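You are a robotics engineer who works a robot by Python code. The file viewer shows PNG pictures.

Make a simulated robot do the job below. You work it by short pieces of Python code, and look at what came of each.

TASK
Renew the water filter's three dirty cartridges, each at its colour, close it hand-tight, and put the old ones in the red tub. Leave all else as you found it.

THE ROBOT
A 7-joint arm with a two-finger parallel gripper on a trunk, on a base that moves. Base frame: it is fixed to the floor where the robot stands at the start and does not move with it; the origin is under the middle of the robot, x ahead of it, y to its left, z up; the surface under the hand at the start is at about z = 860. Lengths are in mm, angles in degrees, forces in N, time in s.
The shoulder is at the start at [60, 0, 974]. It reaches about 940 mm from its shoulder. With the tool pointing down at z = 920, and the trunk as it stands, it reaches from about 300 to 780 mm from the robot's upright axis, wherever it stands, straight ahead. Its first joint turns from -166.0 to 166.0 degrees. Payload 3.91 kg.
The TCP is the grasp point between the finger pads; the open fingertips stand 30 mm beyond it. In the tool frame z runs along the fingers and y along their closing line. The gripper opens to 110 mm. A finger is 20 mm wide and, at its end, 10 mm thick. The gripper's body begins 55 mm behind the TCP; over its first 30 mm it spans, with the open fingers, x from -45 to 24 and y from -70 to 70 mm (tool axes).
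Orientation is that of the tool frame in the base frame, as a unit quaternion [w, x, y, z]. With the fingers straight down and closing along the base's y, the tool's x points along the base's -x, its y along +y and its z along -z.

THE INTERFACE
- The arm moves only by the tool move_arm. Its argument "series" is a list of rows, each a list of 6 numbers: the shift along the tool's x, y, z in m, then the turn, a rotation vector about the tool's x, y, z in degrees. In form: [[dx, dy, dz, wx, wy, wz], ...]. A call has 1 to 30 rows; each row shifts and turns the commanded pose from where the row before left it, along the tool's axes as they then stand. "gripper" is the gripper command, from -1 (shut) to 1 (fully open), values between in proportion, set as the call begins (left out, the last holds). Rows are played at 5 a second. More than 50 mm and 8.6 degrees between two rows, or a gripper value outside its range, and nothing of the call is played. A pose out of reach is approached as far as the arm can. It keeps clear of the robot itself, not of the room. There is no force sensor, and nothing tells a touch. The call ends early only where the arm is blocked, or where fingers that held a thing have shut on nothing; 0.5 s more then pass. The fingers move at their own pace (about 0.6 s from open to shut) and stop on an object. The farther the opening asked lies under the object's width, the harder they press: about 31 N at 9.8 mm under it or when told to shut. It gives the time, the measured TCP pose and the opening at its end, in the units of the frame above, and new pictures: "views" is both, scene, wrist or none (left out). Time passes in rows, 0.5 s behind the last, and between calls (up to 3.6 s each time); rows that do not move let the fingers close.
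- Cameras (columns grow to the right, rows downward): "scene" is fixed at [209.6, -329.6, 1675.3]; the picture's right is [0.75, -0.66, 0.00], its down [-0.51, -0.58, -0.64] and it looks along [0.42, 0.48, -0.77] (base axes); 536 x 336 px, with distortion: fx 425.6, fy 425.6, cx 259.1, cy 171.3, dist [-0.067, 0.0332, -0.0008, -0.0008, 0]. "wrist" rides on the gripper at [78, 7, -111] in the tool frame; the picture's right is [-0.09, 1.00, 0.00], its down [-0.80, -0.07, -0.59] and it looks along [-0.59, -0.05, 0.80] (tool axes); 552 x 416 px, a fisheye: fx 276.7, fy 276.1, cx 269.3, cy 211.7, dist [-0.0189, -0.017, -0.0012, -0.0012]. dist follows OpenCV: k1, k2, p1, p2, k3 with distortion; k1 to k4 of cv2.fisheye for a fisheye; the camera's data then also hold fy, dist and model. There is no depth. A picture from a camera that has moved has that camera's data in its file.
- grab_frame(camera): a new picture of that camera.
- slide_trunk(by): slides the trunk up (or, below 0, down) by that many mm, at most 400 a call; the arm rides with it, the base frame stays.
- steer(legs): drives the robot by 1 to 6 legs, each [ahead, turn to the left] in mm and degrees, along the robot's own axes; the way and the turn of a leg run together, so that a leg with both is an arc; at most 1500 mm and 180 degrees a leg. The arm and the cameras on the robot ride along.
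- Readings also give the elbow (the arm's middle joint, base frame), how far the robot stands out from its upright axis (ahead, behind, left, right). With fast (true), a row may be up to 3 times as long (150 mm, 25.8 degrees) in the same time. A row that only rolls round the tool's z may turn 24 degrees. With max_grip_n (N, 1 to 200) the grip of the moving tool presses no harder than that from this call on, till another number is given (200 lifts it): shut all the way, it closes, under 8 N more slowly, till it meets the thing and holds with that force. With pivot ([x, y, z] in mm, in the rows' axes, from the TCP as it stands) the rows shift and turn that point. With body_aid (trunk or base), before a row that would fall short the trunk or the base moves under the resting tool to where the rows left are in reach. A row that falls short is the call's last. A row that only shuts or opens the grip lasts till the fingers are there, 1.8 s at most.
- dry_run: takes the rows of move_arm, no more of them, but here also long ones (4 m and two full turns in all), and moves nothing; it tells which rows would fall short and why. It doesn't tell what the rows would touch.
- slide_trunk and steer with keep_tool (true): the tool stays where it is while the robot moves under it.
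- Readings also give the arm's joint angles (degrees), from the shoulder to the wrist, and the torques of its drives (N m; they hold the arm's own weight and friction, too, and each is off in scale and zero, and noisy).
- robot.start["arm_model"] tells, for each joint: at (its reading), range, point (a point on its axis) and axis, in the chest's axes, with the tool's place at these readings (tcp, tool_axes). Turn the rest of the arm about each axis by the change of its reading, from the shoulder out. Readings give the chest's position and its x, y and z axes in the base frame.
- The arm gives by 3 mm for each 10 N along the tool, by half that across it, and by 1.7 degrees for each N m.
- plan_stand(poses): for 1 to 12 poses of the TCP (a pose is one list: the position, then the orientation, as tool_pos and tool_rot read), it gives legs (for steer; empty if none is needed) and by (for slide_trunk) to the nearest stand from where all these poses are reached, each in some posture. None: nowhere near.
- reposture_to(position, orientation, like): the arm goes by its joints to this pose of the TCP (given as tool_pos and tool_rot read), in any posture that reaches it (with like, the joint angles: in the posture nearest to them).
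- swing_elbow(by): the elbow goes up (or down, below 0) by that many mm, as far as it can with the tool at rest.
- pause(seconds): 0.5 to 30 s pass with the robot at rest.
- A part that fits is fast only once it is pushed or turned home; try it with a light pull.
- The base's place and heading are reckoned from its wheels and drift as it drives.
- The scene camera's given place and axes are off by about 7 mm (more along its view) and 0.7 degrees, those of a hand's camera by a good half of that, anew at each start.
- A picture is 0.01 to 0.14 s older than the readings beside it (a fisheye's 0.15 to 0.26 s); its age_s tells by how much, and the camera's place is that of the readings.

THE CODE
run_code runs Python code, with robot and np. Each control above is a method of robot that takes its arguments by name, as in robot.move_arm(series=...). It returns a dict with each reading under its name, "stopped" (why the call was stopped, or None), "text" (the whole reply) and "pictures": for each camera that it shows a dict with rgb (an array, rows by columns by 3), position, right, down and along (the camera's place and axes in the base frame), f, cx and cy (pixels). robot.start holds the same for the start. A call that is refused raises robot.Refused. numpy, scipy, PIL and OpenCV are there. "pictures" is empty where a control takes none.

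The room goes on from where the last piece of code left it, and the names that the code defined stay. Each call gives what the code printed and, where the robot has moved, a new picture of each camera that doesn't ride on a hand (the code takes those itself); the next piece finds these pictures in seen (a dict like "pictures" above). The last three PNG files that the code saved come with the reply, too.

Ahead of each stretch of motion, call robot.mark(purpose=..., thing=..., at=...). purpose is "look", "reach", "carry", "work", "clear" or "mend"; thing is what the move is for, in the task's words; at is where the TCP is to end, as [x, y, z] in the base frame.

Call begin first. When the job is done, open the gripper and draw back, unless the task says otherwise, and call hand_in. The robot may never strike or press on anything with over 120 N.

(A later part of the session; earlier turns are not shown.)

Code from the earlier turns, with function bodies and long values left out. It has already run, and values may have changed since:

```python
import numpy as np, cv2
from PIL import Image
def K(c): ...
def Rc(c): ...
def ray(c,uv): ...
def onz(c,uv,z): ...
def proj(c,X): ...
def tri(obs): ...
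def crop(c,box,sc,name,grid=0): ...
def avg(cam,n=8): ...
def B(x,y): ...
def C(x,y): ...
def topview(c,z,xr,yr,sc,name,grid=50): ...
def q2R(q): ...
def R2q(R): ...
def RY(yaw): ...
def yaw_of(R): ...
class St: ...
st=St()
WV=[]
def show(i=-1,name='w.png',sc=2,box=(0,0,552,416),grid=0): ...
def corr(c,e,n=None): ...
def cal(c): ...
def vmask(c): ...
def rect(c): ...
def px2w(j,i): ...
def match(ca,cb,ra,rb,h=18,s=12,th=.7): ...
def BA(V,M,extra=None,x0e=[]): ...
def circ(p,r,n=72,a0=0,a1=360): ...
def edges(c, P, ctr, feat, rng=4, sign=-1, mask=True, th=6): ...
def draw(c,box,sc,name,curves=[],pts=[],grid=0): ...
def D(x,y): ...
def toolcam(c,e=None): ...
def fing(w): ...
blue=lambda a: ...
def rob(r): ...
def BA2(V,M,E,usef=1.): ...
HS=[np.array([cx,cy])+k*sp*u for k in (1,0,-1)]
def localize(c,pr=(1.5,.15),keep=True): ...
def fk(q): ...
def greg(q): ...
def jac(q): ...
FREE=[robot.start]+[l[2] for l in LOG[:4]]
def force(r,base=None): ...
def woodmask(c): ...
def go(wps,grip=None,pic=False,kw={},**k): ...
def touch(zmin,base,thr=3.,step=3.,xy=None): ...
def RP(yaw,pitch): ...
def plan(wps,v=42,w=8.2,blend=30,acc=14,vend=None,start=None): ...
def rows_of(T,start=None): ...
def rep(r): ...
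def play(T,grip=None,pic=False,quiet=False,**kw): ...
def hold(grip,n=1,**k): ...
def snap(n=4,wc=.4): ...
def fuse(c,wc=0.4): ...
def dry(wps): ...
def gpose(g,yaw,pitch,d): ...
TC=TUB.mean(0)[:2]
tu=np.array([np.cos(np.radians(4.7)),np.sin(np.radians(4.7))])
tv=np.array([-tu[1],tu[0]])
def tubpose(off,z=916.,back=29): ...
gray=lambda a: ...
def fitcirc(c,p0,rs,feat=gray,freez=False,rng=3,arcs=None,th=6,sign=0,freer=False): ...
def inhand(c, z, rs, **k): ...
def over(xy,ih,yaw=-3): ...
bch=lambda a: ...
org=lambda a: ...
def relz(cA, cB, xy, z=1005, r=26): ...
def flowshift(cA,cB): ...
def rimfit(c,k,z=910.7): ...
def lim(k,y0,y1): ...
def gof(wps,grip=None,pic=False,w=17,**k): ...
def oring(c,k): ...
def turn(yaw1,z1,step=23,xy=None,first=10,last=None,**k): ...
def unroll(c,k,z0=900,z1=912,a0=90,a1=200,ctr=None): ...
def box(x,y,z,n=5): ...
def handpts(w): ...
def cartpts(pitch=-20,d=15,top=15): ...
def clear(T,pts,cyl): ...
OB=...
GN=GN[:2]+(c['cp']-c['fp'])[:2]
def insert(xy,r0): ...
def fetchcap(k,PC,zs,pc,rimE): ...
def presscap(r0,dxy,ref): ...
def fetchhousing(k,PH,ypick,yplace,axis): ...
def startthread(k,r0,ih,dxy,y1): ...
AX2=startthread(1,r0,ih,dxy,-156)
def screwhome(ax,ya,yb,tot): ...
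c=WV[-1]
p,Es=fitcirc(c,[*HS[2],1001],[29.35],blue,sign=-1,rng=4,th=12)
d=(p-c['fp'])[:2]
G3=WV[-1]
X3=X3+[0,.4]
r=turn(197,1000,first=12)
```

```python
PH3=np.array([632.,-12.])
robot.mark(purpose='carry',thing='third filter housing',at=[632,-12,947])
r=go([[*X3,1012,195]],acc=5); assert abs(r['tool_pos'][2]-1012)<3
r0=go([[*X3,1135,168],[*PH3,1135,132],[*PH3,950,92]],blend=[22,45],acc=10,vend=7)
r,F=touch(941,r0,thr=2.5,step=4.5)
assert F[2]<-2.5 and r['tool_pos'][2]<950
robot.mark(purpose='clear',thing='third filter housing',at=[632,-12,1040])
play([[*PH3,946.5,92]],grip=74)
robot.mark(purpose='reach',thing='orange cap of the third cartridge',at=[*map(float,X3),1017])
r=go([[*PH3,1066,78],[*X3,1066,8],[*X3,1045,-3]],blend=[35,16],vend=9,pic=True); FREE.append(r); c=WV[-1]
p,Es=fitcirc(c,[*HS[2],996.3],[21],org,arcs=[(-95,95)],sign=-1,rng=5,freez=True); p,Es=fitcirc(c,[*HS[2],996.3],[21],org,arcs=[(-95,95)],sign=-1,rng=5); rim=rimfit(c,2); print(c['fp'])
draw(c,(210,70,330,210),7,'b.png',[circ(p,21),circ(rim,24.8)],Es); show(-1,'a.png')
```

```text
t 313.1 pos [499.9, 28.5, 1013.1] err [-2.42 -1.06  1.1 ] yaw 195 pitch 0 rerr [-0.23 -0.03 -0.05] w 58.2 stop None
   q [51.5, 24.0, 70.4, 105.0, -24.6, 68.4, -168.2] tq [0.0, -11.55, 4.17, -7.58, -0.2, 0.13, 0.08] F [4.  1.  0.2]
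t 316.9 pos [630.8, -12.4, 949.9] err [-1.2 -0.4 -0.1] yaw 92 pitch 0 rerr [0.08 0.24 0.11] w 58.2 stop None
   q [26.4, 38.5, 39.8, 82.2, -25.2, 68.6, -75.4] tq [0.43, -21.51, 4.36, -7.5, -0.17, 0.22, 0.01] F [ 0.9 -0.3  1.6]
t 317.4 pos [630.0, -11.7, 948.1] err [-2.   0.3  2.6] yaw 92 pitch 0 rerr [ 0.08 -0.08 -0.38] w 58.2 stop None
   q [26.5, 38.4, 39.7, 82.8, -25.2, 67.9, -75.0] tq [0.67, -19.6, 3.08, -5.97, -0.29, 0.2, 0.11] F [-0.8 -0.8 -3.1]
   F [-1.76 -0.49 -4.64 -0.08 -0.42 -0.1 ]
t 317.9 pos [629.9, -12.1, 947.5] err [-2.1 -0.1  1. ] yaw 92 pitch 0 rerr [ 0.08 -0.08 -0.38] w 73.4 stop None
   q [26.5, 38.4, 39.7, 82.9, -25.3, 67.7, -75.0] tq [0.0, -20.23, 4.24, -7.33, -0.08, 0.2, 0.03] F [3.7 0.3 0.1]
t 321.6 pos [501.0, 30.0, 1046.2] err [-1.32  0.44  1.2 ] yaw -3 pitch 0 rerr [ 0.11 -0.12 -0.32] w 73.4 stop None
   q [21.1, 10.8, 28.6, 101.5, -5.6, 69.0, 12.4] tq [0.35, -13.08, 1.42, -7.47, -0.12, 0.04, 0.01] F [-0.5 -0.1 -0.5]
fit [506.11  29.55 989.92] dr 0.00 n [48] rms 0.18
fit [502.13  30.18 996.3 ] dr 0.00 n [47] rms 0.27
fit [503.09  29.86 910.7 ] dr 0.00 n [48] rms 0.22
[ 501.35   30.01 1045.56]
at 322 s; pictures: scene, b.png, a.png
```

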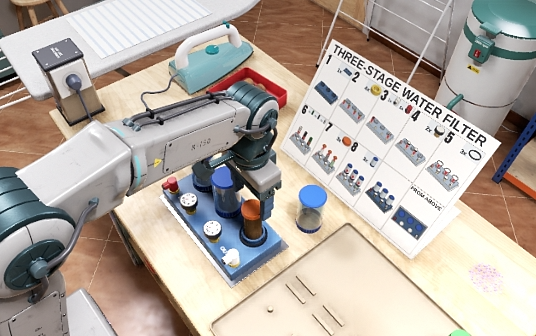

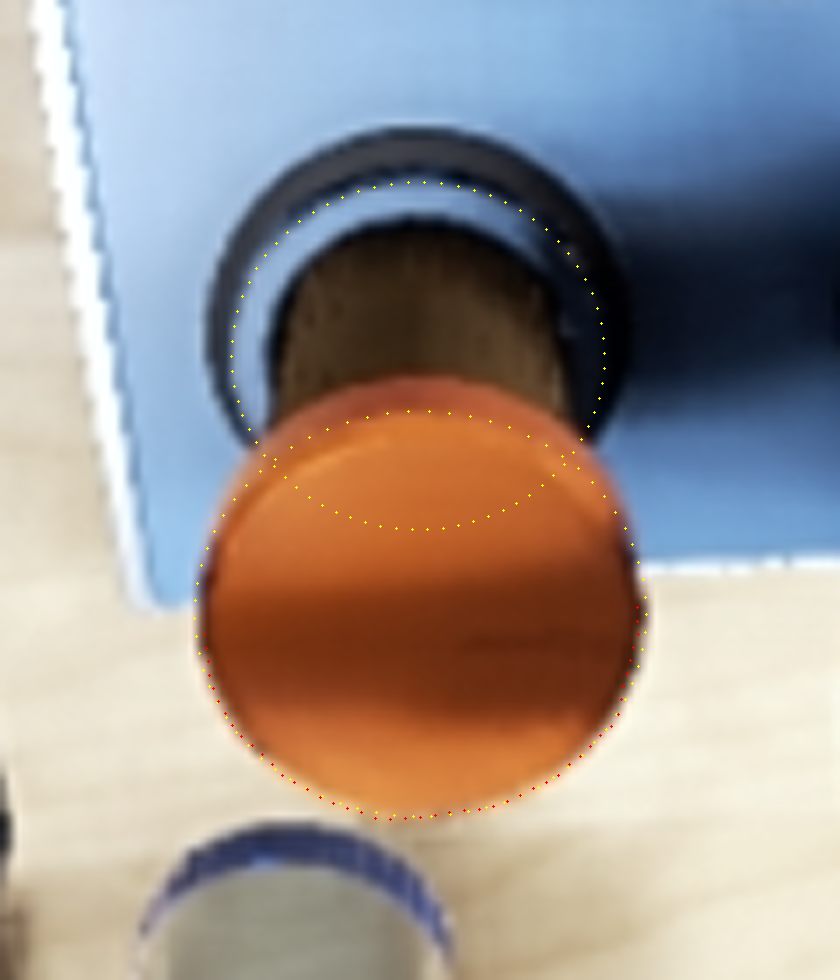

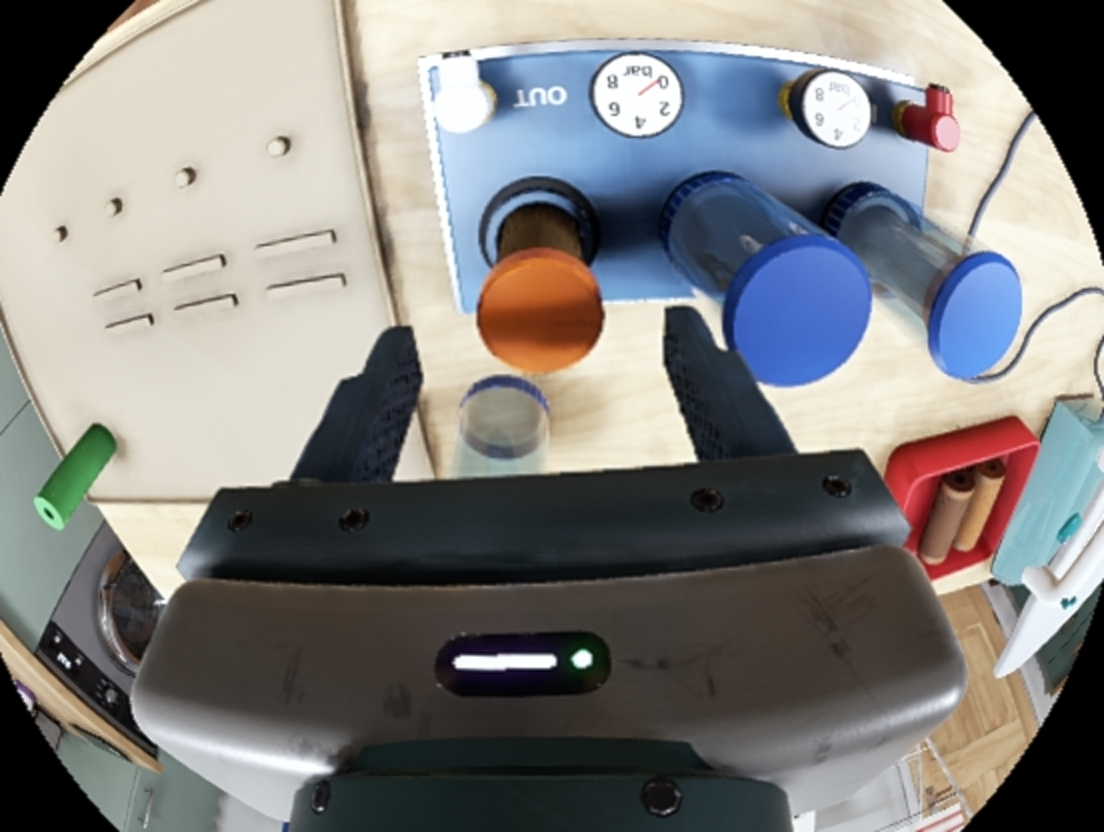

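```python
XC3=st.p[:2]+[.7,0]
go([[*XC3,1016.7,-3]],grip=58,acc=8)
r0=hold(0,pic=True); CAPG3=WV[-1]; assert 40<r0['gripper_width']<44
PC3=np.array([378.,-112.])
robot.mark(purpose='carry',thing='orange cap',at=[378,-112,894])
r0=go([[*XC3,1052,-3],[*PC3,1040,-3],[*PC3,897.5,-3]],blend=[16,65],acc=7,vend=7)
r,F=touch(888,r0,thr=2.5,step=4.5); zc3=r['tool_pos'][2]
assert F[2]<-2.5
Sx=avg('scene',4);crop(Sx,(160,40,360,336),4,'a.png',10)
robot.mark(purpose='clear',thing='orange cap',at=[378,-112,950])
play([[*PC3,894.5,-3]],grip=56)
g=gpose([*(XC3-[.8,0]),978],-3,-20,15)
robot.mark(purpose='reach',thing='third dirty cartridge',at=[float(x) for x in g[:3]])
r=go([[*PC3,1058,-3,-3],[g[0]+4,g[1],1064,-3,-20],g],blend=[70,33],vend=9,pic=True); FREE.append(r); c=WV[-1]
p,Es=fitcirc(c,[*HS[2],993],[18,6],freez=True,rng=4); print(c['fp']); cOld3=c
draw(c,(200,90,340,250),6,'b.png',[circ(p,18)],Es)
```

```text
t 323.0 pos [501.8, 28.0, 1016.1] err [-1.22 -1.56 -0.6 ] yaw -3 pitch 0 rerr [ 0.11 -0.12 -0.32] w 57.4 stop None
   q [20.5, 12.4, 28.2, 104.6, -6.5, 64.5, 13.2] tq [0.22, -13.67, 1.34, -7.35, -0.16, 0.1, 0.04] F [-0.5 -0.1 -0.1]
t 324.0 pos [502.6, 29.6, 1016.5] err [-0.42  0.04 -0.2 ] yaw -3 pitch 0 rerr [ 0.11 -0.12 -0.32] w 42.0 stop None
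   q [20.5, 12.4, 28.2, 104.5, -6.5, 64.6, 13.2] tq [0.24, -13.07, 1.46, -7.57, -0.13, 0.13, 0.04] F [ 1.7  0.2 -0.2]
t 327.4 pos [376.6, -110.0, 897.6] err [-1.4  2.   0.1] yaw -3 pitch 0 rerr [ 0.11 -0.   -0.32] w 42.0 stop None
   q [33.1, 6.8, 14.6, 133.4, -2.7, 40.1, -13.2] tq [0.12, -10.94, 0.85, -5.66, -0.12, 0.12, 0.09] F [-0.4  0.8  0. ]
t 327.9 pos [375.8, -110.7, 895.5] err [-2.2  1.3  2.5] yaw -3 pitch 0 rerr [ 0.11 -0.12 -0.32] w 42.0 stop None
   q [33.0, 7.2, 14.6, 133.6, -2.8, 39.4, -13.1] tq [1.19, -8.96, -0.22, -4.13, -0.35, 0.3, 0.0] F [-1.2 -2.5 -5.6]
   F [-0.81 -3.32 -5.61  0.48  0.08  0.09]
t 328.6 pos [375.4, -110.9, 895.4] err [-2.6  1.1  0.9] yaw -3 pitch 0 rerr [ 0.11 -0.12 -0.32] w 55.9 stop None
   q [33.1, 6.9, 14.5, 133.8, -2.7, 39.5, -13.4] tq [0.19, -10.29, 0.78, -5.96, -0.17, 0.19, 0.07] F [ 1.8 -0.2 -0.8]
t 331.6 pos [505.4, 28.8, 993.7] err [-1.95 -0.49  1.6 ] yaw -3 pitch -20 rerr [-0.08  0.06 -0.13] w 55.9 stop None
   q [17.2, 25.4, 26.9, 93.0, -7.0, 84.0, 14.6] tq [0.22, -18.06, 2.23, -6.98, 0.02, 0.43, 0.05] F [-0.9 -0.1  0.3]
fit [502.07  30.19 992.58] dr 0.00 n [47, 48] rms 0.13
[506.09  29.22 993.12]
at 332 s; pictures: scene, a.png, b.png
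```

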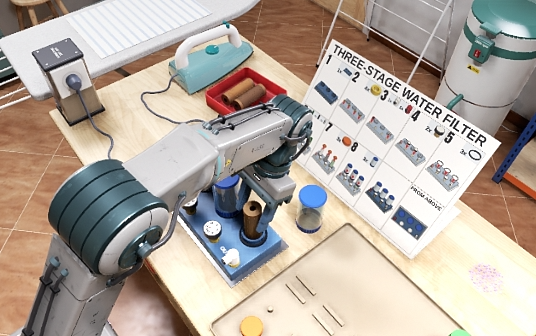

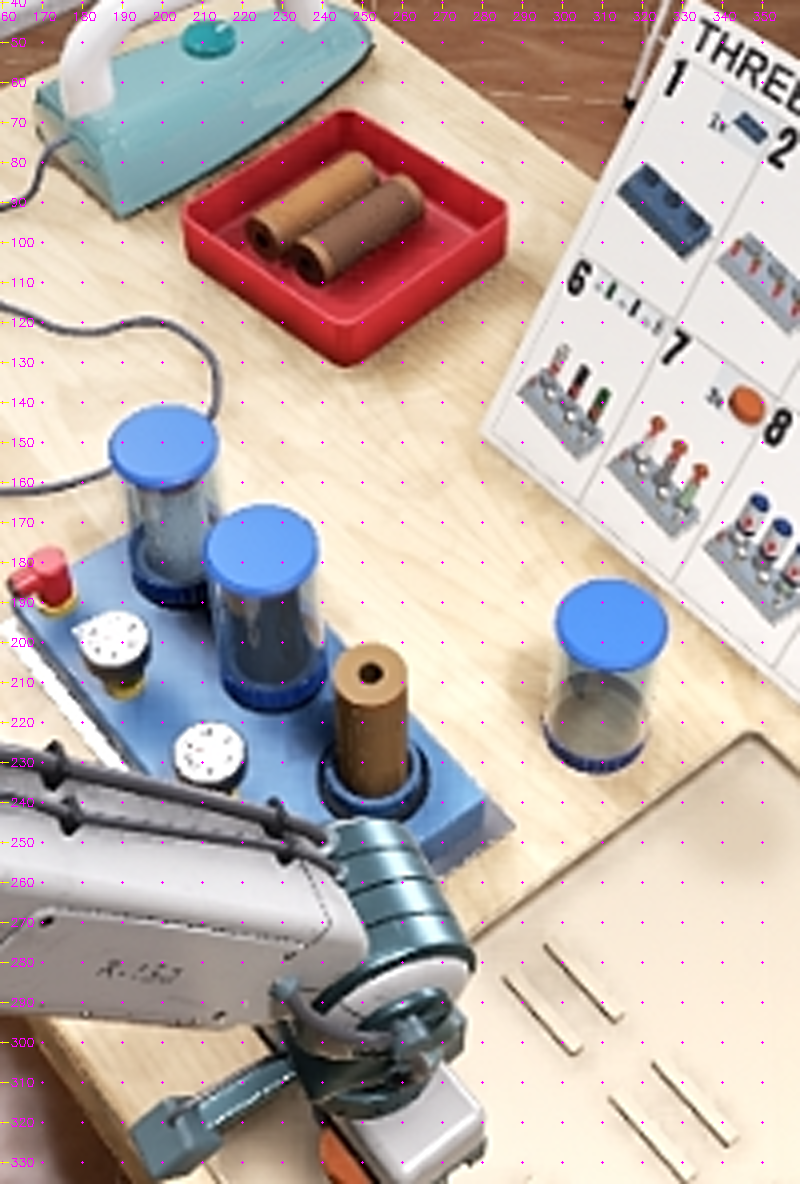

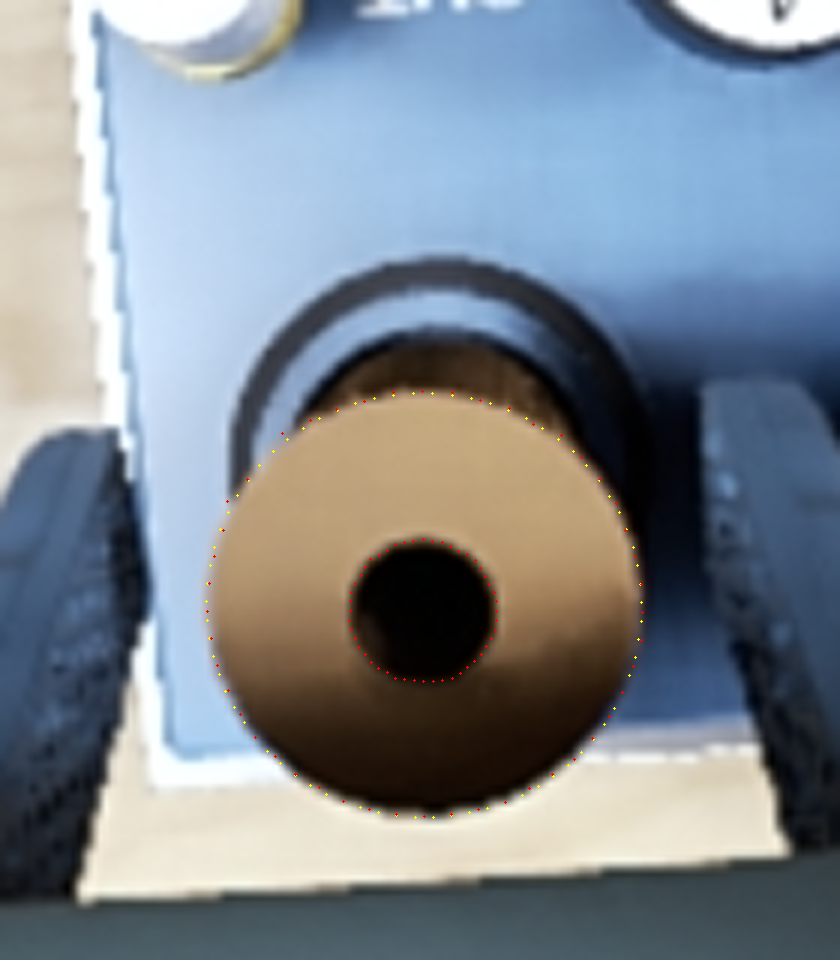

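```python
offs=[]
for uv in [(236.3,105.3),(260.5,89)]:
    q=onz(cal(Sx),uv,879.5)[:2]-TC; print(q@tu,q@tv); offs.append(q@tv)
off=min(offs)-39.5; print(off); assert off>-46
OB3=dict(OB); OB3.pop('h3'); OB3['h2']=(HS[1],30,1006); OB3['ph']=(PH3,31,966)
tp=tubpose(off,z=916)
g1=[g[0],g[1]+.6]
wp=[[*g1,1075,-3,-20],[592,70,1090,-1,-9],[645,270,1055,3,20],[tp[0]-8,tp[1],1005,4.7,45],tp]
T=plan(wp,blend=[35,45,60,42],acc=7,vend=8); d=robot.dry_run(series=rows_of(T))['text']
cl=clear(T,np.vstack([handpts(36),cartpts()]),OB3); print(len(T),d,cl)
assert d.startswith('every') and min(cl.values())>12
r=hold(0); assert 33<r['gripper_width']<37
robot.mark(purpose='carry',thing='third dirty cartridge to the red tub',at=[float(x) for x in tp[:3]])
r0=play(T)
snap();show(-1,'a.png')
Sx=avg('scene',4);crop(Sx,(160,40,310,260),5,'b.png')
```

```text
-40.39052022515953 -2.4212787647466416
55.2468935234663 -3.116251952823595
-42.616251952823596
19 every row is in reach {'h1': 62.5, 'g1': 103.9, 'g2': 46.3, 'e1': 131.2, 'e2': 39.8, 'h2': 26.7, 'ph': 47.9, 'board': 52.3}
t 333.1 pos [505.4, 28.8, 994.1] err [-1.95 -0.49  2.  ] yaw -3 pitch -20 rerr [-0.2   0.06 -0.11] w 35.6 stop None
   q [17.1, 25.4, 26.9, 92.9, -7.1, 84.0, 14.7] tq [0.23, -17.31, 2.28, -6.94, -0.01, 0.46, 0.04] F [ 0.9  0.1 -0.4]
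t 337.5 pos [746.2, 334.3, 927.5] err [ 1.1  -1.02  0.89] yaw 5 pitch 45 rerr [ 0.1   0.04 -0.44] w 35.6 stop None
   q [-26.3, 47.3, 8.1, 71.2, -53.6, 29.5, 65.7] tq [0.47, -26.74, 1.34, -8.8, -0.52, -0.19, 0.02] F [0.6 0.3 1.7]
at 337 s; pictures: scene, a.png, b.png
```

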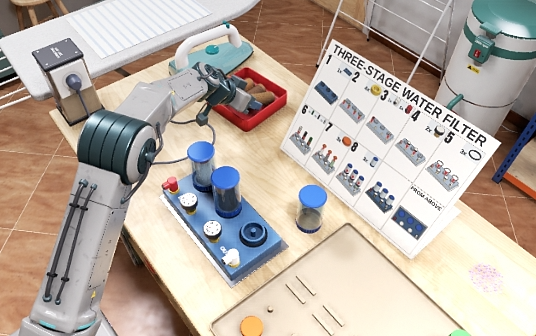

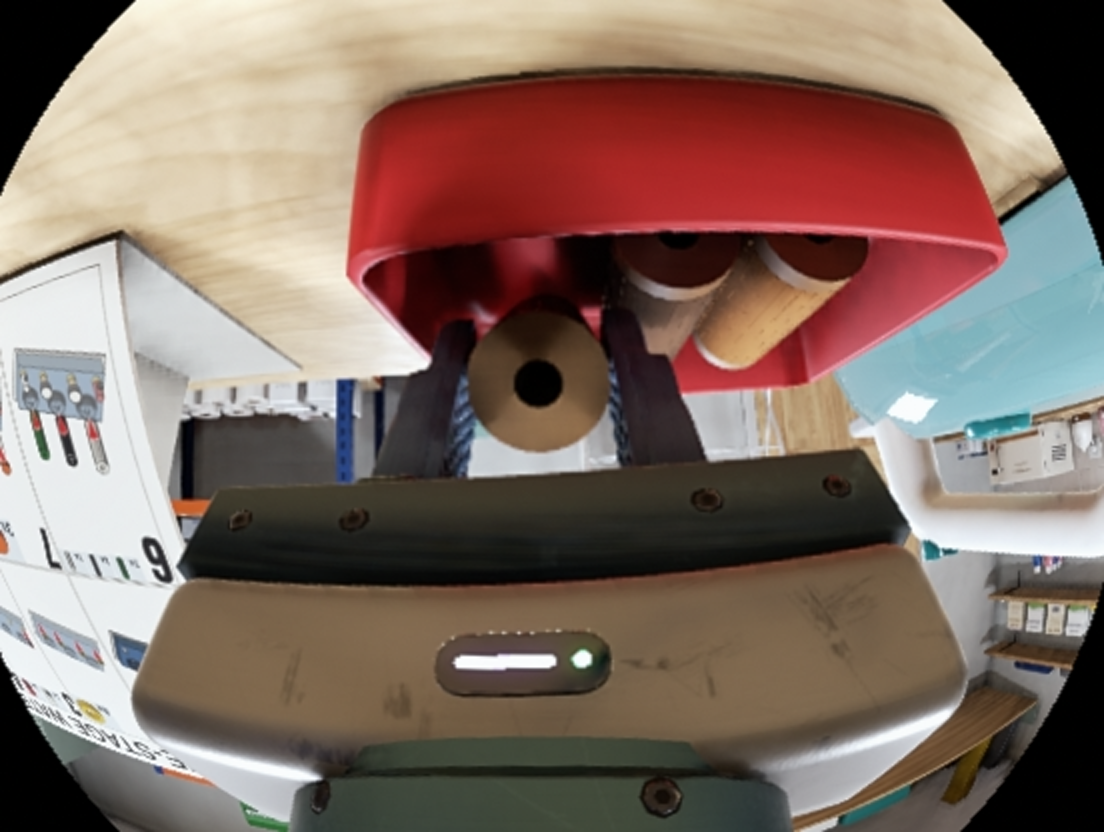

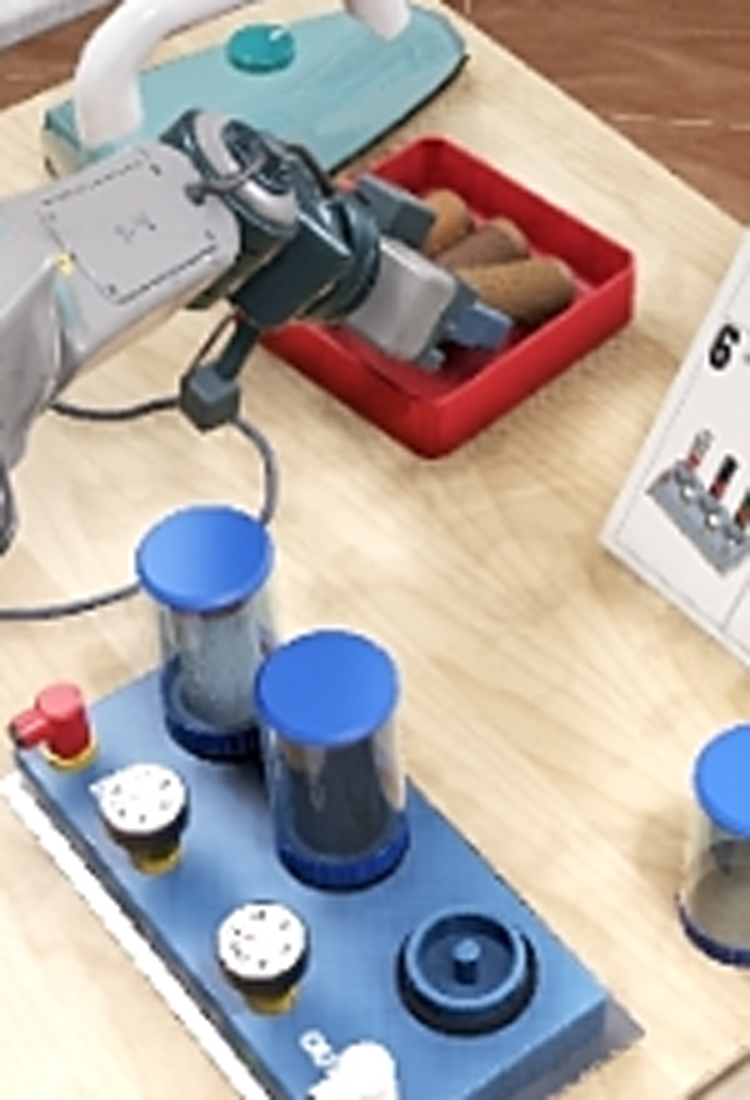

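```python
wp=[[tp[0]-45,tp[1]-3,1015,4.7,40],[620,220,1085,-3,10],[GN[0]+2,GN[1]+70,1062,-3,0],[*GN,1015,-3,0]]
T=plan(wp,blend=[50,100,60],v=48,vend=10); d=robot.dry_run(series=rows_of(T))['text']
cl=clear(T,handpts(52),dict(OB3,gn=(GN,18,963))); print(len(T),d,cl)
assert d.startswith('every') and min(cl.values())>15
robot.mark(purpose='clear',thing='third dirty cartridge',at=[float(x) for x in wp[0][:3]])
hold(44)
robot.mark(purpose='reach',thing='new green cartridge',at=[*map(float,GN),958])
r=play(T,pic=True); FREE.append(r); c=WV[-1]
p,Es=fitcirc(c,[*GN,962.5],[18,6],freez=True,rng=5,th=3); p,Es=fitcirc(c,[*p[:2],962.5],[18,6],th=3); print(c['fp'])
draw(c,(215,80,325,200),7,'a.png',[circ(p,18),circ(p-[0,0,100],18)],Es)
Sx=avg('scene',4);crop(Sx,(160,40,310,230),5,'b.png')
```

```text
22 every row is in reach {'h1': 67.8, 'g1': 170.4, 'g2': 191.5, 'e1': 127.9, 'e2': 193.9, 'h2': 86.7, 'ph': 75.8, 'gn': 23.4, 'board': 62.6}
t 338.0 pos [745.6, 334.2, 927.6] err [ 0.5  -1.12  0.99] yaw 5 pitch 45 rerr [ 0.1   0.04 -0.44] w 43.2 stop None
   q [-26.2, 47.3, 8.2, 71.1, -53.5, 29.7, 65.5] tq [-0.2, -25.61, 0.9, -7.89, -0.59, -0.28, 0.1] F [-1.6 -0.1 -1. ]
t 343.0 pos [598.8, -383.7, 1016.1] err [-5.55 -0.24  1.1 ] yaw -3 pitch 0 rerr [ 0.    0.11 -0.21] w 43.2 stop None
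   q [42.0, 49.5, 17.6, 43.5, -13.2, 88.4, -26.9] tq [0.1, -26.06, 1.98, -7.4, -0.18, 0.02, 0.09] F [-2.2  2.  -0.7]
fit [ 603.84 -384.12  962.41] dr 0.00 n [45, 48] rms 0.18
fit [ 603.8  -384.12  962.5 ] dr 0.00 n [45, 48] rms 0.18
[ 600.87 -383.47 1015.29]
at 344 s; pictures: scene, a.png, b.png
```

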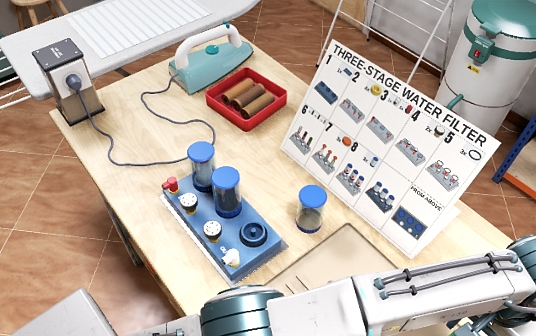

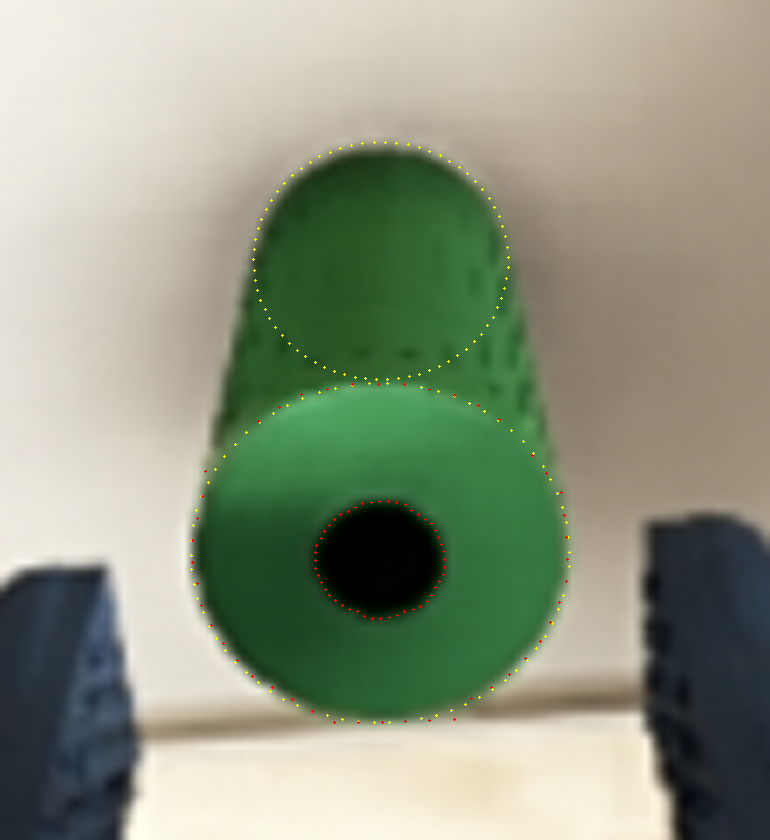

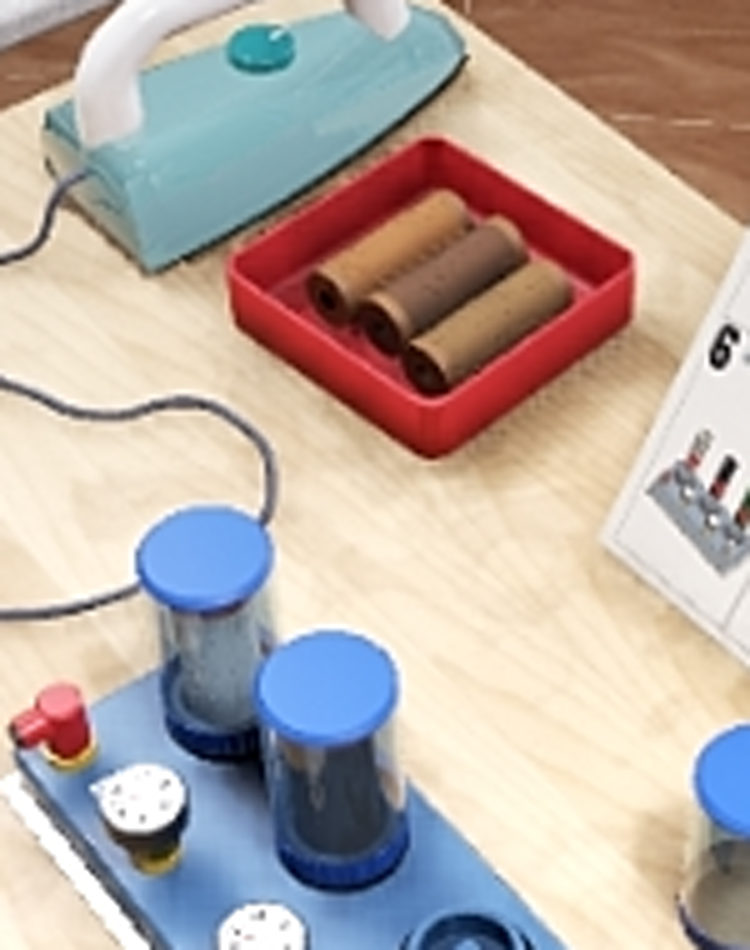

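```python
gxy=st.p[:2]+(p-c['fp'])[:2]
go([[*gxy,1001,-3],[*gxy,957.6,-3]],blend=8,acc=8,v=25,grip=52)
r=hold(0,pic=True); cG=WV[-1]; assert 33<r['gripper_width']<37
ih,Es=inhand(cG,-5,[18,6],rng=5,arcs=[(100,260),(0,360)],th=3)
ib,Eb=fitcirc(toolcam(cG),[ih[0],ih[1],95],[18],arcs=[(-75,75)],sign=1,freer=True)
draw(toolcam(cG),(200,90,340,250),5,'a.png',[circ(ih,18),circ(ih+[0,0,100],18)],Es+Eb)
xy=over(XC3+[0,.3],ib)
T=plan([[gxy[0]-4,gxy[1]+4,1045,-3],[*xy,1070,-3],[*xy,1016.5,-3]],blend=[55,36],v=46,acc=12,vend=8)
cl=clear(T,np.vstack([handpts(36),cartpts(0,0,5)]),OB3); print(cl); assert min(cl.values())>12
robot.mark(purpose='carry',thing='new green cartridge',at=[*map(float,xy),988])
r0=play(T,pic=True); c=WV[-1]
rim=rimfit(c,2); po,_=oring(c,2)
cb,Eb=fitcirc(c,c['fp']+c['fR'].apply([ib[0],ib[1],95]),[17.9],lambda a:a[...,1]-a[...,2],arcs=[(110,250)],sign=-1,th=3)
print('bottom by grip picture',c['fp']+c['fR'].apply([ib[0],ib[1],95]),'corr',(rim-cb)[:2])
draw(c,(225,80,315,160),11,'b.png',[circ(rim,24.8),circ(cb,18)],Eb)
```

```text
t 344.8 pos [602.2, -384.7, 958.5] err [-5.09 -0.59  0.9 ] yaw -3 pitch 0 rerr [ 0.    0.11 -0.21] w 52.4 stop None
   q [42.5, 50.6, 16.9, 50.9, -13.2, 80.0, -26.1] tq [0.5, -26.39, 2.04, -7.56, -0.13, 0.05, 0.07] F [-1.9  0.9 -0.2]
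t 345.8 pos [602.3, -384.8, 958.4] err [-4.99 -0.69  0.8 ] yaw -3 pitch 0 rerr [ 0.    0.11 -0.21] w 34.4 stop None
   q [42.5, 50.6, 16.9, 50.8, -13.2, 80.1, -26.1] tq [0.27, -25.76, 2.05, -7.6, -0.15, 0.09, 0.05] F [ 0.6 -0.4 -0.2]
fit [ 0.91  0.07 -5.  ] dr 0.00 n [20, 48] rms 0.20
fit [ 0.16  0.2  95.  ] dr -0.36 n [48] rms 0.10
{'h1': 102.9, 'g1': 111.5, 'g2': 47.2, 'e1': 171.5, 'e2': 40.7, 'h2': 27.1, 'ph': 66.5, 'board': 125.8}
t 349.3 pos [503.2, 31.0, 1016.0] err [ 0.02  1.35 -0.5 ] yaw -3 pitch 0 rerr [ 0.    0.11 -0.21] w 34.4 stop None
   q [22.9, 12.9, 31.3, 104.4, -7.3, 64.7, 14.0] tq [-0.02, -14.01, 1.26, -7.91, -0.2, 0.12, 0.1] F [0.5 0.2 1.3]
fit [502.67  28.85 910.7 ] dr 0.00 n [42] rms 0.15
fit [502.69  29.07 897.5 ] dr 0.00 n [48] rms 0.14
fit [502.93  31.06 921.05] dr 0.00 n [48] rms 0.18
bottom by grip picture [502.63  30.78 921.05] corr [-0.26 -2.21]
at 350 s; pictures: scene, a.png, b.png
```

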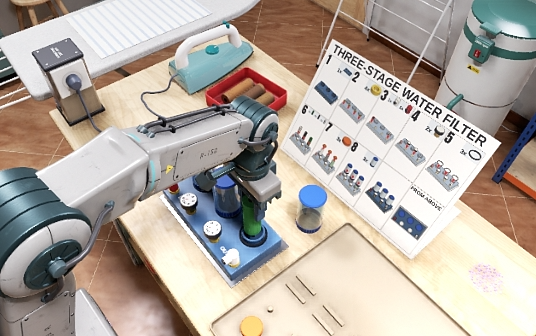

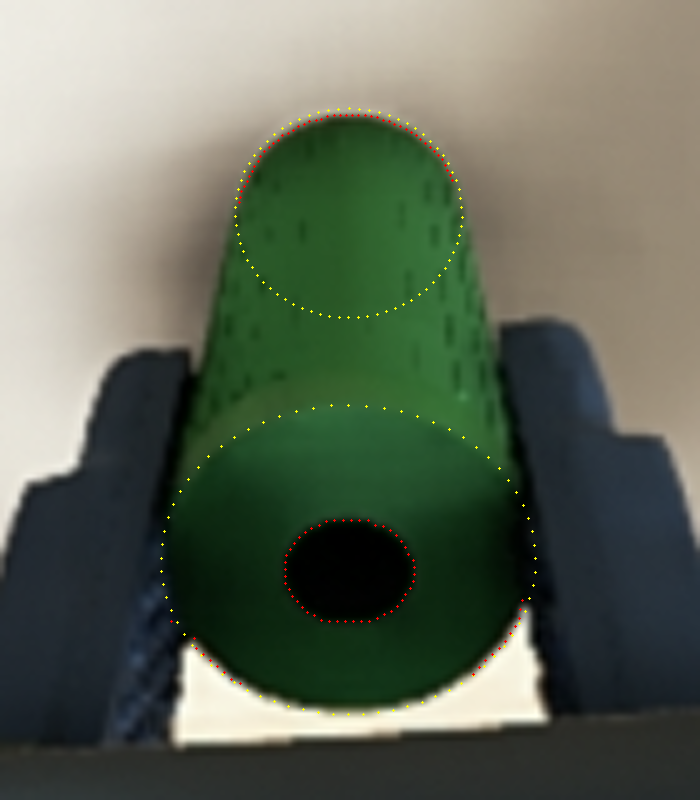

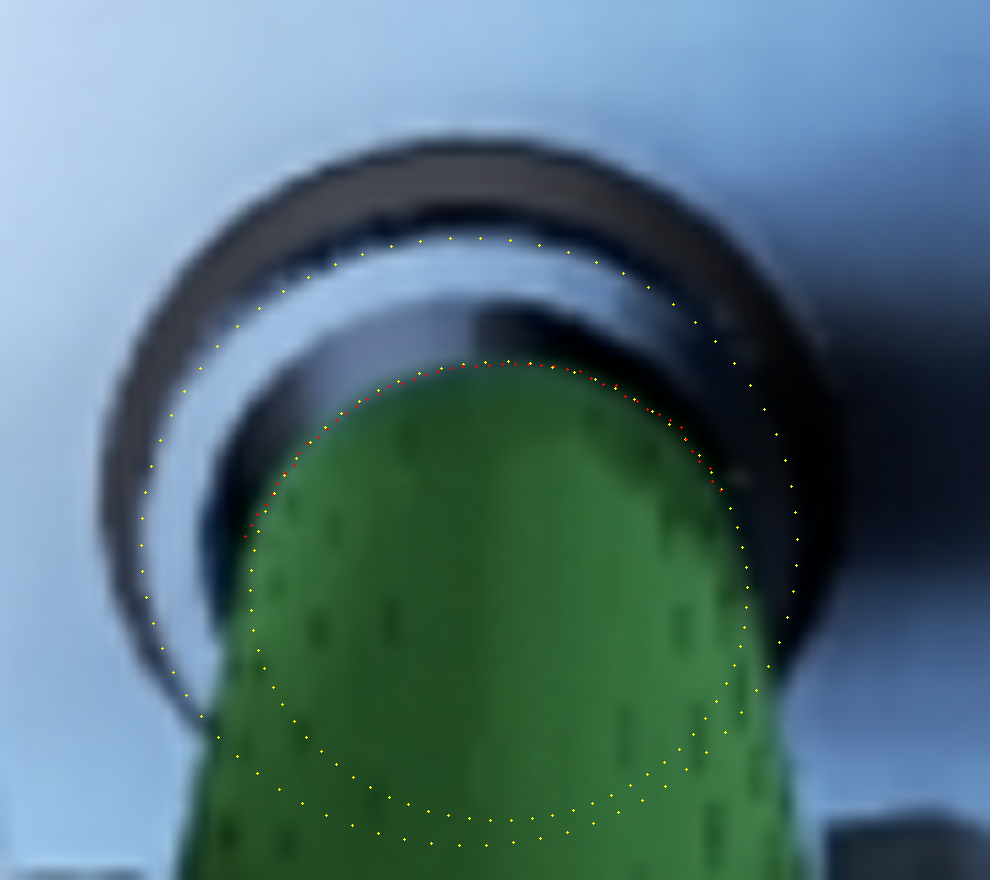

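```python
xy=st.p[:2]+[-.1,-2.0]
def insert(xy,r0):
    r=play([[*xy,z,-3] for z in (1015.5,1013,1009,1005,1002)]); F=force(r,r0); print(F)
    if F[2]<-3 or r['tool_pos'][2]>1005: return False
    r=play([[*xy,z,-3] for z in (997,991.5,987,984)]); F=force(r,r0); print(F)
    return r['tool_pos'][2]<991 and F[2]<-4
ok=insert(xy,r0); print(ok)
if ok:
    robot.mark(purpose='clear',thing='new green cartridge',at=[*map(float,xy),1040])
    play([[*xy,988,-3]],grip=56); st.last=robot.pause(seconds=.5); cE=snap()
    pc,Es=fitcirc(cE,[*HS[2],993],[17.9,6],rng=4,th=3); fitcirc(cE,[*HS[2],993],[17.9,6],rng=4,th=3,freez=True); rimE=rimfit(cE,2); print(pc-rimE)
    draw(cE,(200,90,340,250),6,'a.png',[circ(pc,18),circ(rimE,24.8)],Es)
```

```text
t 351.1 pos [502.4, 27.9, 1003.7] err [-0.68  0.25  1.7 ] yaw -3 pitch 0 rerr [ 0.34 -0.12 -0.21] w 34.4 stop None
   q [23.1, 13.6, 30.9, 105.9, -7.4, 62.5, 13.7] tq [1.28, -13.55, 0.92, -7.68, -0.49, 0.41, 0.02] F [ 1.4 -2.   1.2]
[ 0.95 -2.15 -0.14  0.12  0.43  0.09]
t 352.1 pos [502.7, 30.2, 988.6] err [-0.38  2.55  4.6 ] yaw -3 pitch 0 rerr [ 0.11 -0.   -0.09] w 34.4 stop None
   q [22.4, 14.7, 30.6, 107.1, -8.4, 60.5, 14.7] tq [0.79, -10.08, 0.15, -5.18, -0.57, -0.06, -0.02] F [ 3.5 -1.7 -8.7]
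[  2.99  -1.84 -10.02   0.06   0.36   0.12]
True
t 352.9 pos [501.8, 27.9, 989.0] err [-1.28  0.25  1.  ] yaw -3 pitch 0 rerr [ 0.11 -0.   -0.09] w 55.5 stop None
   q [22.6, 14.5, 30.5, 107.2, -8.3, 60.6, 14.5] tq [0.12, -14.07, 1.78, -7.31, -0.16, 0.1, 0.06] F [0.  0.3 0.3]
fit [502.39  29.24 993.  ] dr 0.00 n [36, 48] rms 0.18
fit [502.24  29.26 993.24] dr 0.00 n [37, 48] rms 0.19
fit [502.89  29.77 910.7 ] dr 0.00 n [48] rms 0.17
[-0.5  -0.53 82.3 ]
at 353 s; pictures: scene, a.png
```

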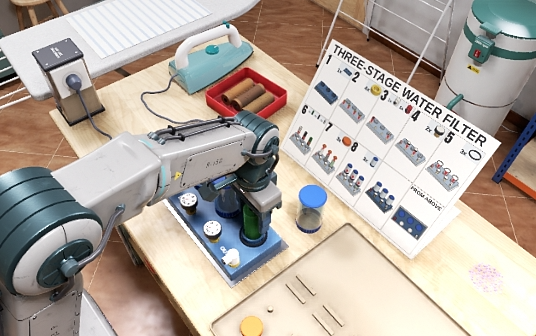

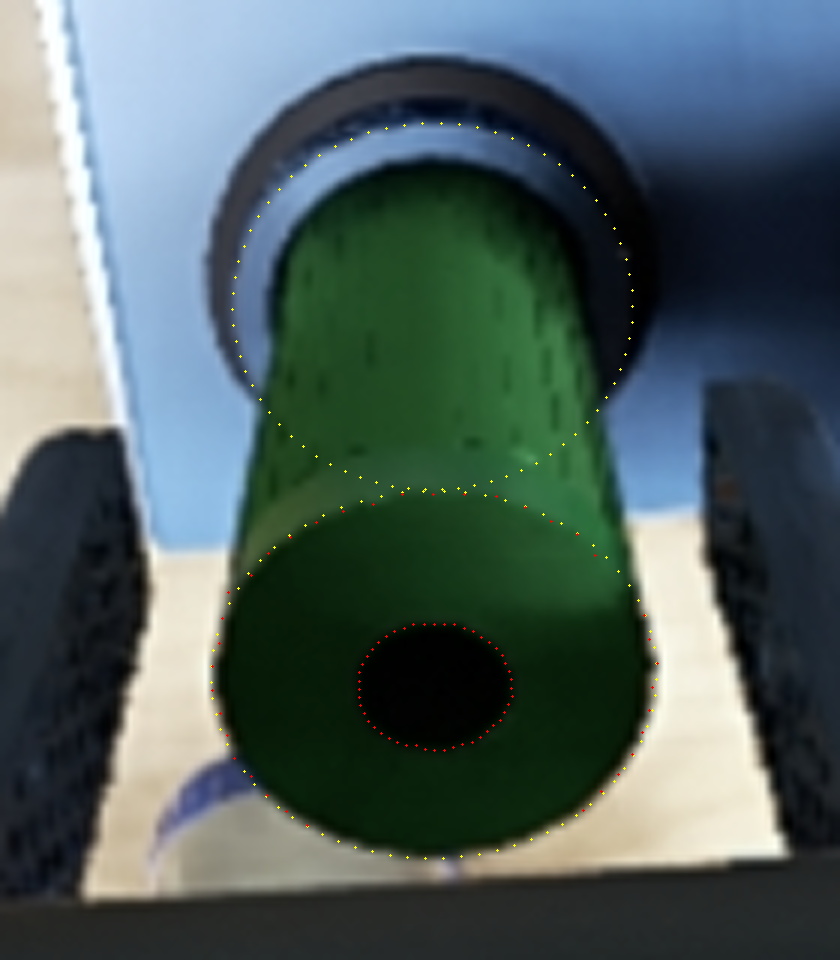

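```python
r0,dxy=fetchcap(2,PC3+[-1,.8],863,pc,rimE)
assert np.linalg.norm(dxy)<2.5
presscap(r0,dxy,CAPG3)
```

```text
t 356.0 pos [374.4, -111.3, 929.8] err [-2.6 -0.1  1.8] yaw -3 pitch 0 rerr [ 0.11 -0.   -0.09] w 55.5 stop None
   q [36.5, 3.0, 17.5, 131.5, -1.2, 45.8, -15.0] tq [0.45, -10.17, 0.57, -6.16, -0.13, 0.08, 0.01] F [-1.5  0.1  0.6]
fit [ 377.85 -110.59  874.  ] dr 0.00 n [48] rms 0.13
[ 375.29 -110.79  929.05]
t 357.8 pos [378.9, -109.8, 895.0] err [-0.66  1.2   0.  ] yaw -3 pitch 0 rerr [ 0.11 -0.   -0.09] w 55.5 stop None
   q [35.4, 7.5, 17.2, 133.3, -3.4, 39.7, -12.5] tq [0.47, -10.28, 0.51, -5.76, -0.21, 0.05, 0.06] F [ 1.2 -1.  -1.8]
t 358.7 pos [379.0, -109.9, 894.7] err [-0.56  1.1  -0.3 ] yaw -3 pitch 0 rerr [ 0.11 -0.   -0.09] w 42.2 stop None
   q [35.4, 7.5, 17.2, 133.3, -3.4, 39.7, -12.5] tq [0.26, -10.6, 0.72, -5.8, -0.14, 0.17, 0.05] F [ 0.9 -0.3 -0.6]
fit [ 2.07 -0.09 20.7 ] dr 0.00 n [44] rms 0.24
t 361.6 pos [503.7, 28.1, 1031.5] err [-1.26 -1.12  1.  ] yaw -3 pitch 0 rerr [ 0.    0.   -0.09] w 42.2 stop None
   q [23.6, 12.4, 31.7, 102.4, -7.0, 67.2, 13.4] tq [0.5, -13.7, 1.43, -7.67, -0.09, 0.09, 0.01] F [-0.6 -0.6  0.6]
fit [502.77  29.84 910.7 ] dr 0.00 n [44] rms 0.18
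fit [ 502.06   29.07 1010.46] dr 0.00 n [45] rms 0.16
correction [0.37 0.39]
t 363.0 pos [502.4, 28.2, 1020.8] err [-2.92 -1.41  0.3 ] yaw -3 pitch 0 rerr [ 0.    0.   -0.09] w 42.2 stop None
   q [23.4, 12.8, 31.6, 103.6, -7.2, 65.7, 13.7] tq [0.39, -13.24, 1.48, -7.51, -0.16, 0.08, 0.07] F [ 0.8 -0.1 -0.2]
[ 1.37  0.49 -0.84 -0.2   0.25 -0.06]
t 363.7 pos [505.1, 28.9, 1017.4] err [-0.22 -0.71  4.9 ] yaw -3 pitch 0 rerr [ 0.    0.   -0.09] w 42.2 stop None
   q [23.1, 13.2, 31.5, 104.0, -7.5, 64.9, 14.0] tq [-0.5, -8.86, 1.32, -4.66, -0.09, -0.06, 0.1] F [  4.2   1.7 -10.3]
[  4.72   2.31 -10.96  -0.49   0.81  -0.09]
hand vs first grip [1.63 0.07 0.07]
at 364 s; pictures: scene, a.png, b.png, c.png
```

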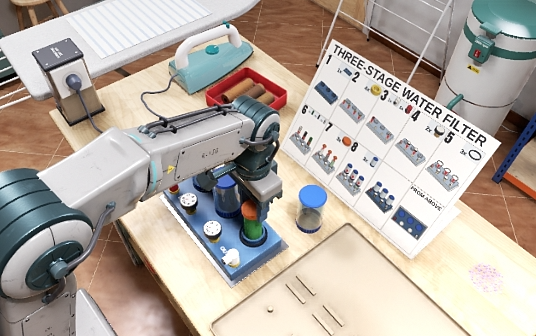

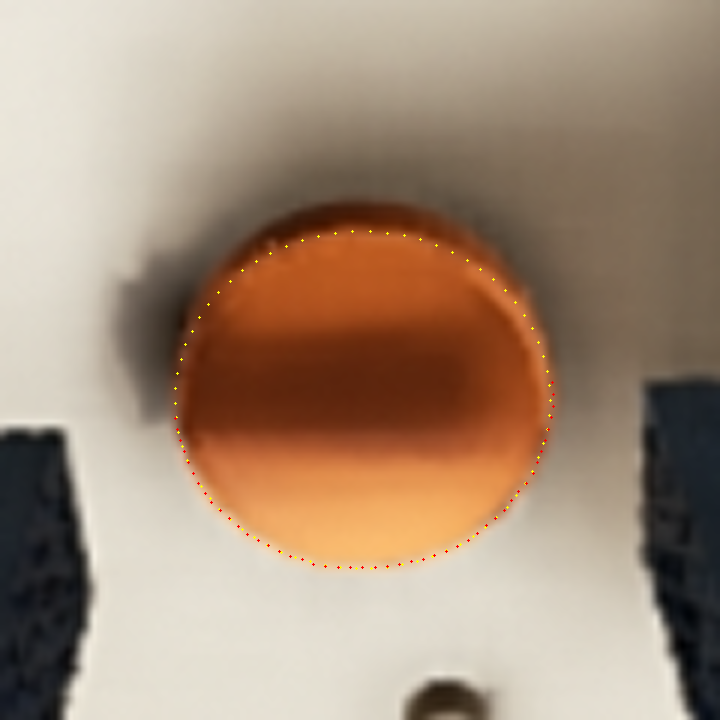

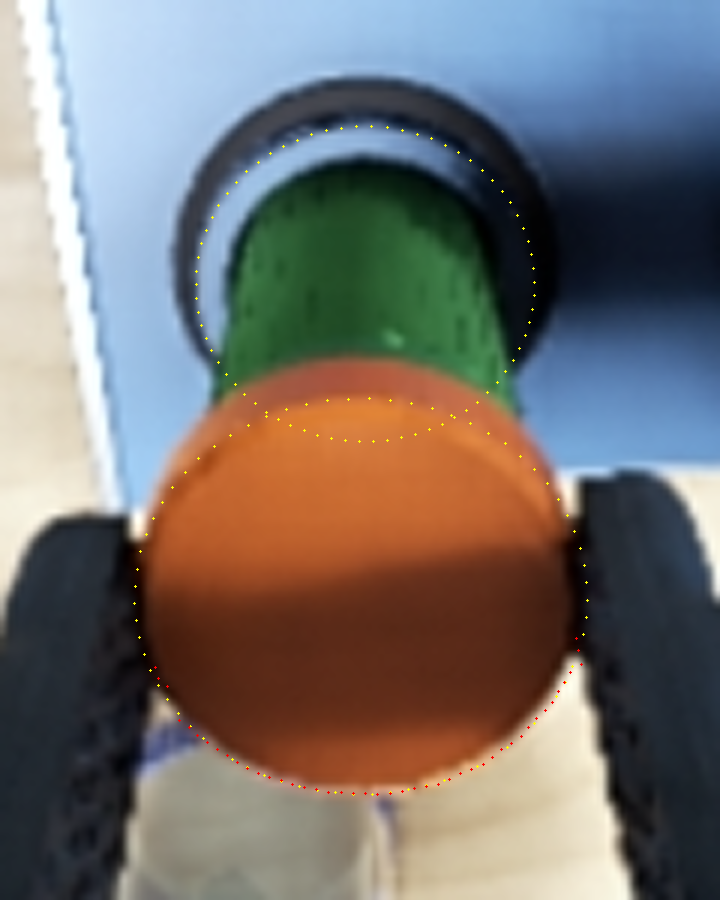

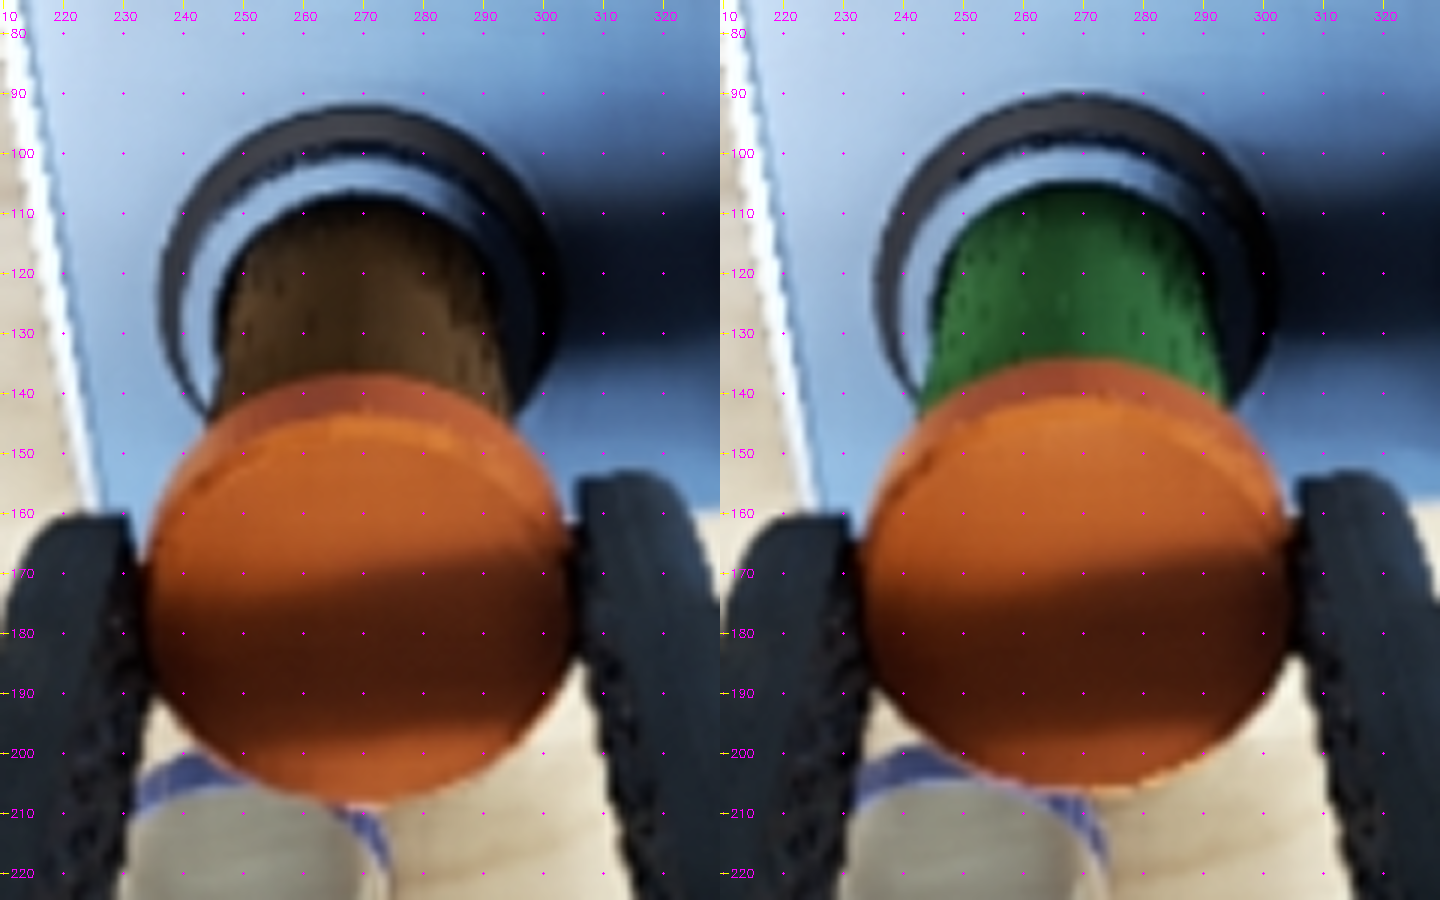

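```python
r0,ih,dxy=fetchhousing(2,PH3+[-1.5,0],92,191,X3+[0,0])
```

```text
t 365.0 pos [503.3, 29.7, 1019.2] err [-2.02  0.09  1.7 ] yaw -3 pitch 0 rerr [ 0.    0.   -0.09] w 71.9 stop None
   q [23.2, 13.0, 31.4, 103.9, -7.4, 65.1, 13.9] tq [0.44, -13.31, 1.62, -7.49, -0.12, 0.07, 0.05] F [ 0.7 -0.1 -0.2]
t 368.5 pos [629.0, -13.5, 1012.0] err [-1.5 -1.5  0. ] yaw 92 pitch 0 rerr [-0.   -0.   -0.22] w 71.9 stop None
   q [28.6, 36.4, 44.7, 77.0, -25.4, 76.7, -75.5] tq [0.26, -20.49, 4.53, -7.19, -0.12, 0.08, 0.04] F [0.  0.1 0.3]
fit [630.28  -9.93 959.8 ] dr 0.00 n [48] rms 0.17
[ 629.49  -12.51 1012.28]
t 370.4 pos [630.2, -10.8, 947.9] err [-1.08 -1.38  0.7 ] yaw 92 pitch 0 rerr [-0.   -0.   -0.38] w 71.9 stop None
   q [28.0, 39.2, 42.6, 82.9, -27.4, 68.5, -73.4] tq [-0.05, -19.99, 4.19, -7.13, -0.25, 0.06, 0.03] F [ 4.2  0.3 -0.9]
t 371.4 pos [630.6, -11.0, 947.5] err [-0.68 -1.58  0.3 ] yaw 92 pitch 0 rerr [-0.   -0.   -0.38] w 58.5 stop None
   q [27.9, 39.3, 42.5, 82.8, -27.4, 68.5, -73.4] tq [0.17, -20.76, 4.57, -6.78, -0.18, 0.14, 0.08] F [ 0.5  0.3 -0.3]
fit [  0.62   0.27 -13.3 ] dr 0.00 n [48] rms 0.17
t 375.1 pos [499.9, 30.7, 1096.0] err [-1.76  1.    1.  ] yaw 191 pitch 0 rerr [-0.02  0.23 -0.33] w 58.5 stop None
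   q [56.9, 25.6, 82.2, 95.0, -25.4, 82.3, -162.5] tq [0.84, -10.52, 4.9, -7.29, -0.24, 0.11, 0.08] F [ 0.2 -0.9  0.1]
fit [500.98  28.65 897.5 ] dr 0.00 n [48] rms 0.13
corr high [-0.26 -0.99]
t 377.4 pos [500.7, 31.0, 1006.3] err [-0.84  1.79  1.3 ] yaw 191 pitch 0 rerr [-0.02  0.23 -0.45] w 58.5 stop None
   q [54.1, 29.5, 76.8, 105.7, -30.5, 70.1, -158.2] tq [-0.13, -11.79, 5.12, -7.2, -0.16, 0.18, -0.01] F [ 5.1  1.2 -0.2]
fit [501.46  29.25 897.5 ] dr 0.00 n [47] rms 0.10
corr low [ 0.24 -0.48]
at 378 s; pictures: scene, a.png, b.png, c.png
```

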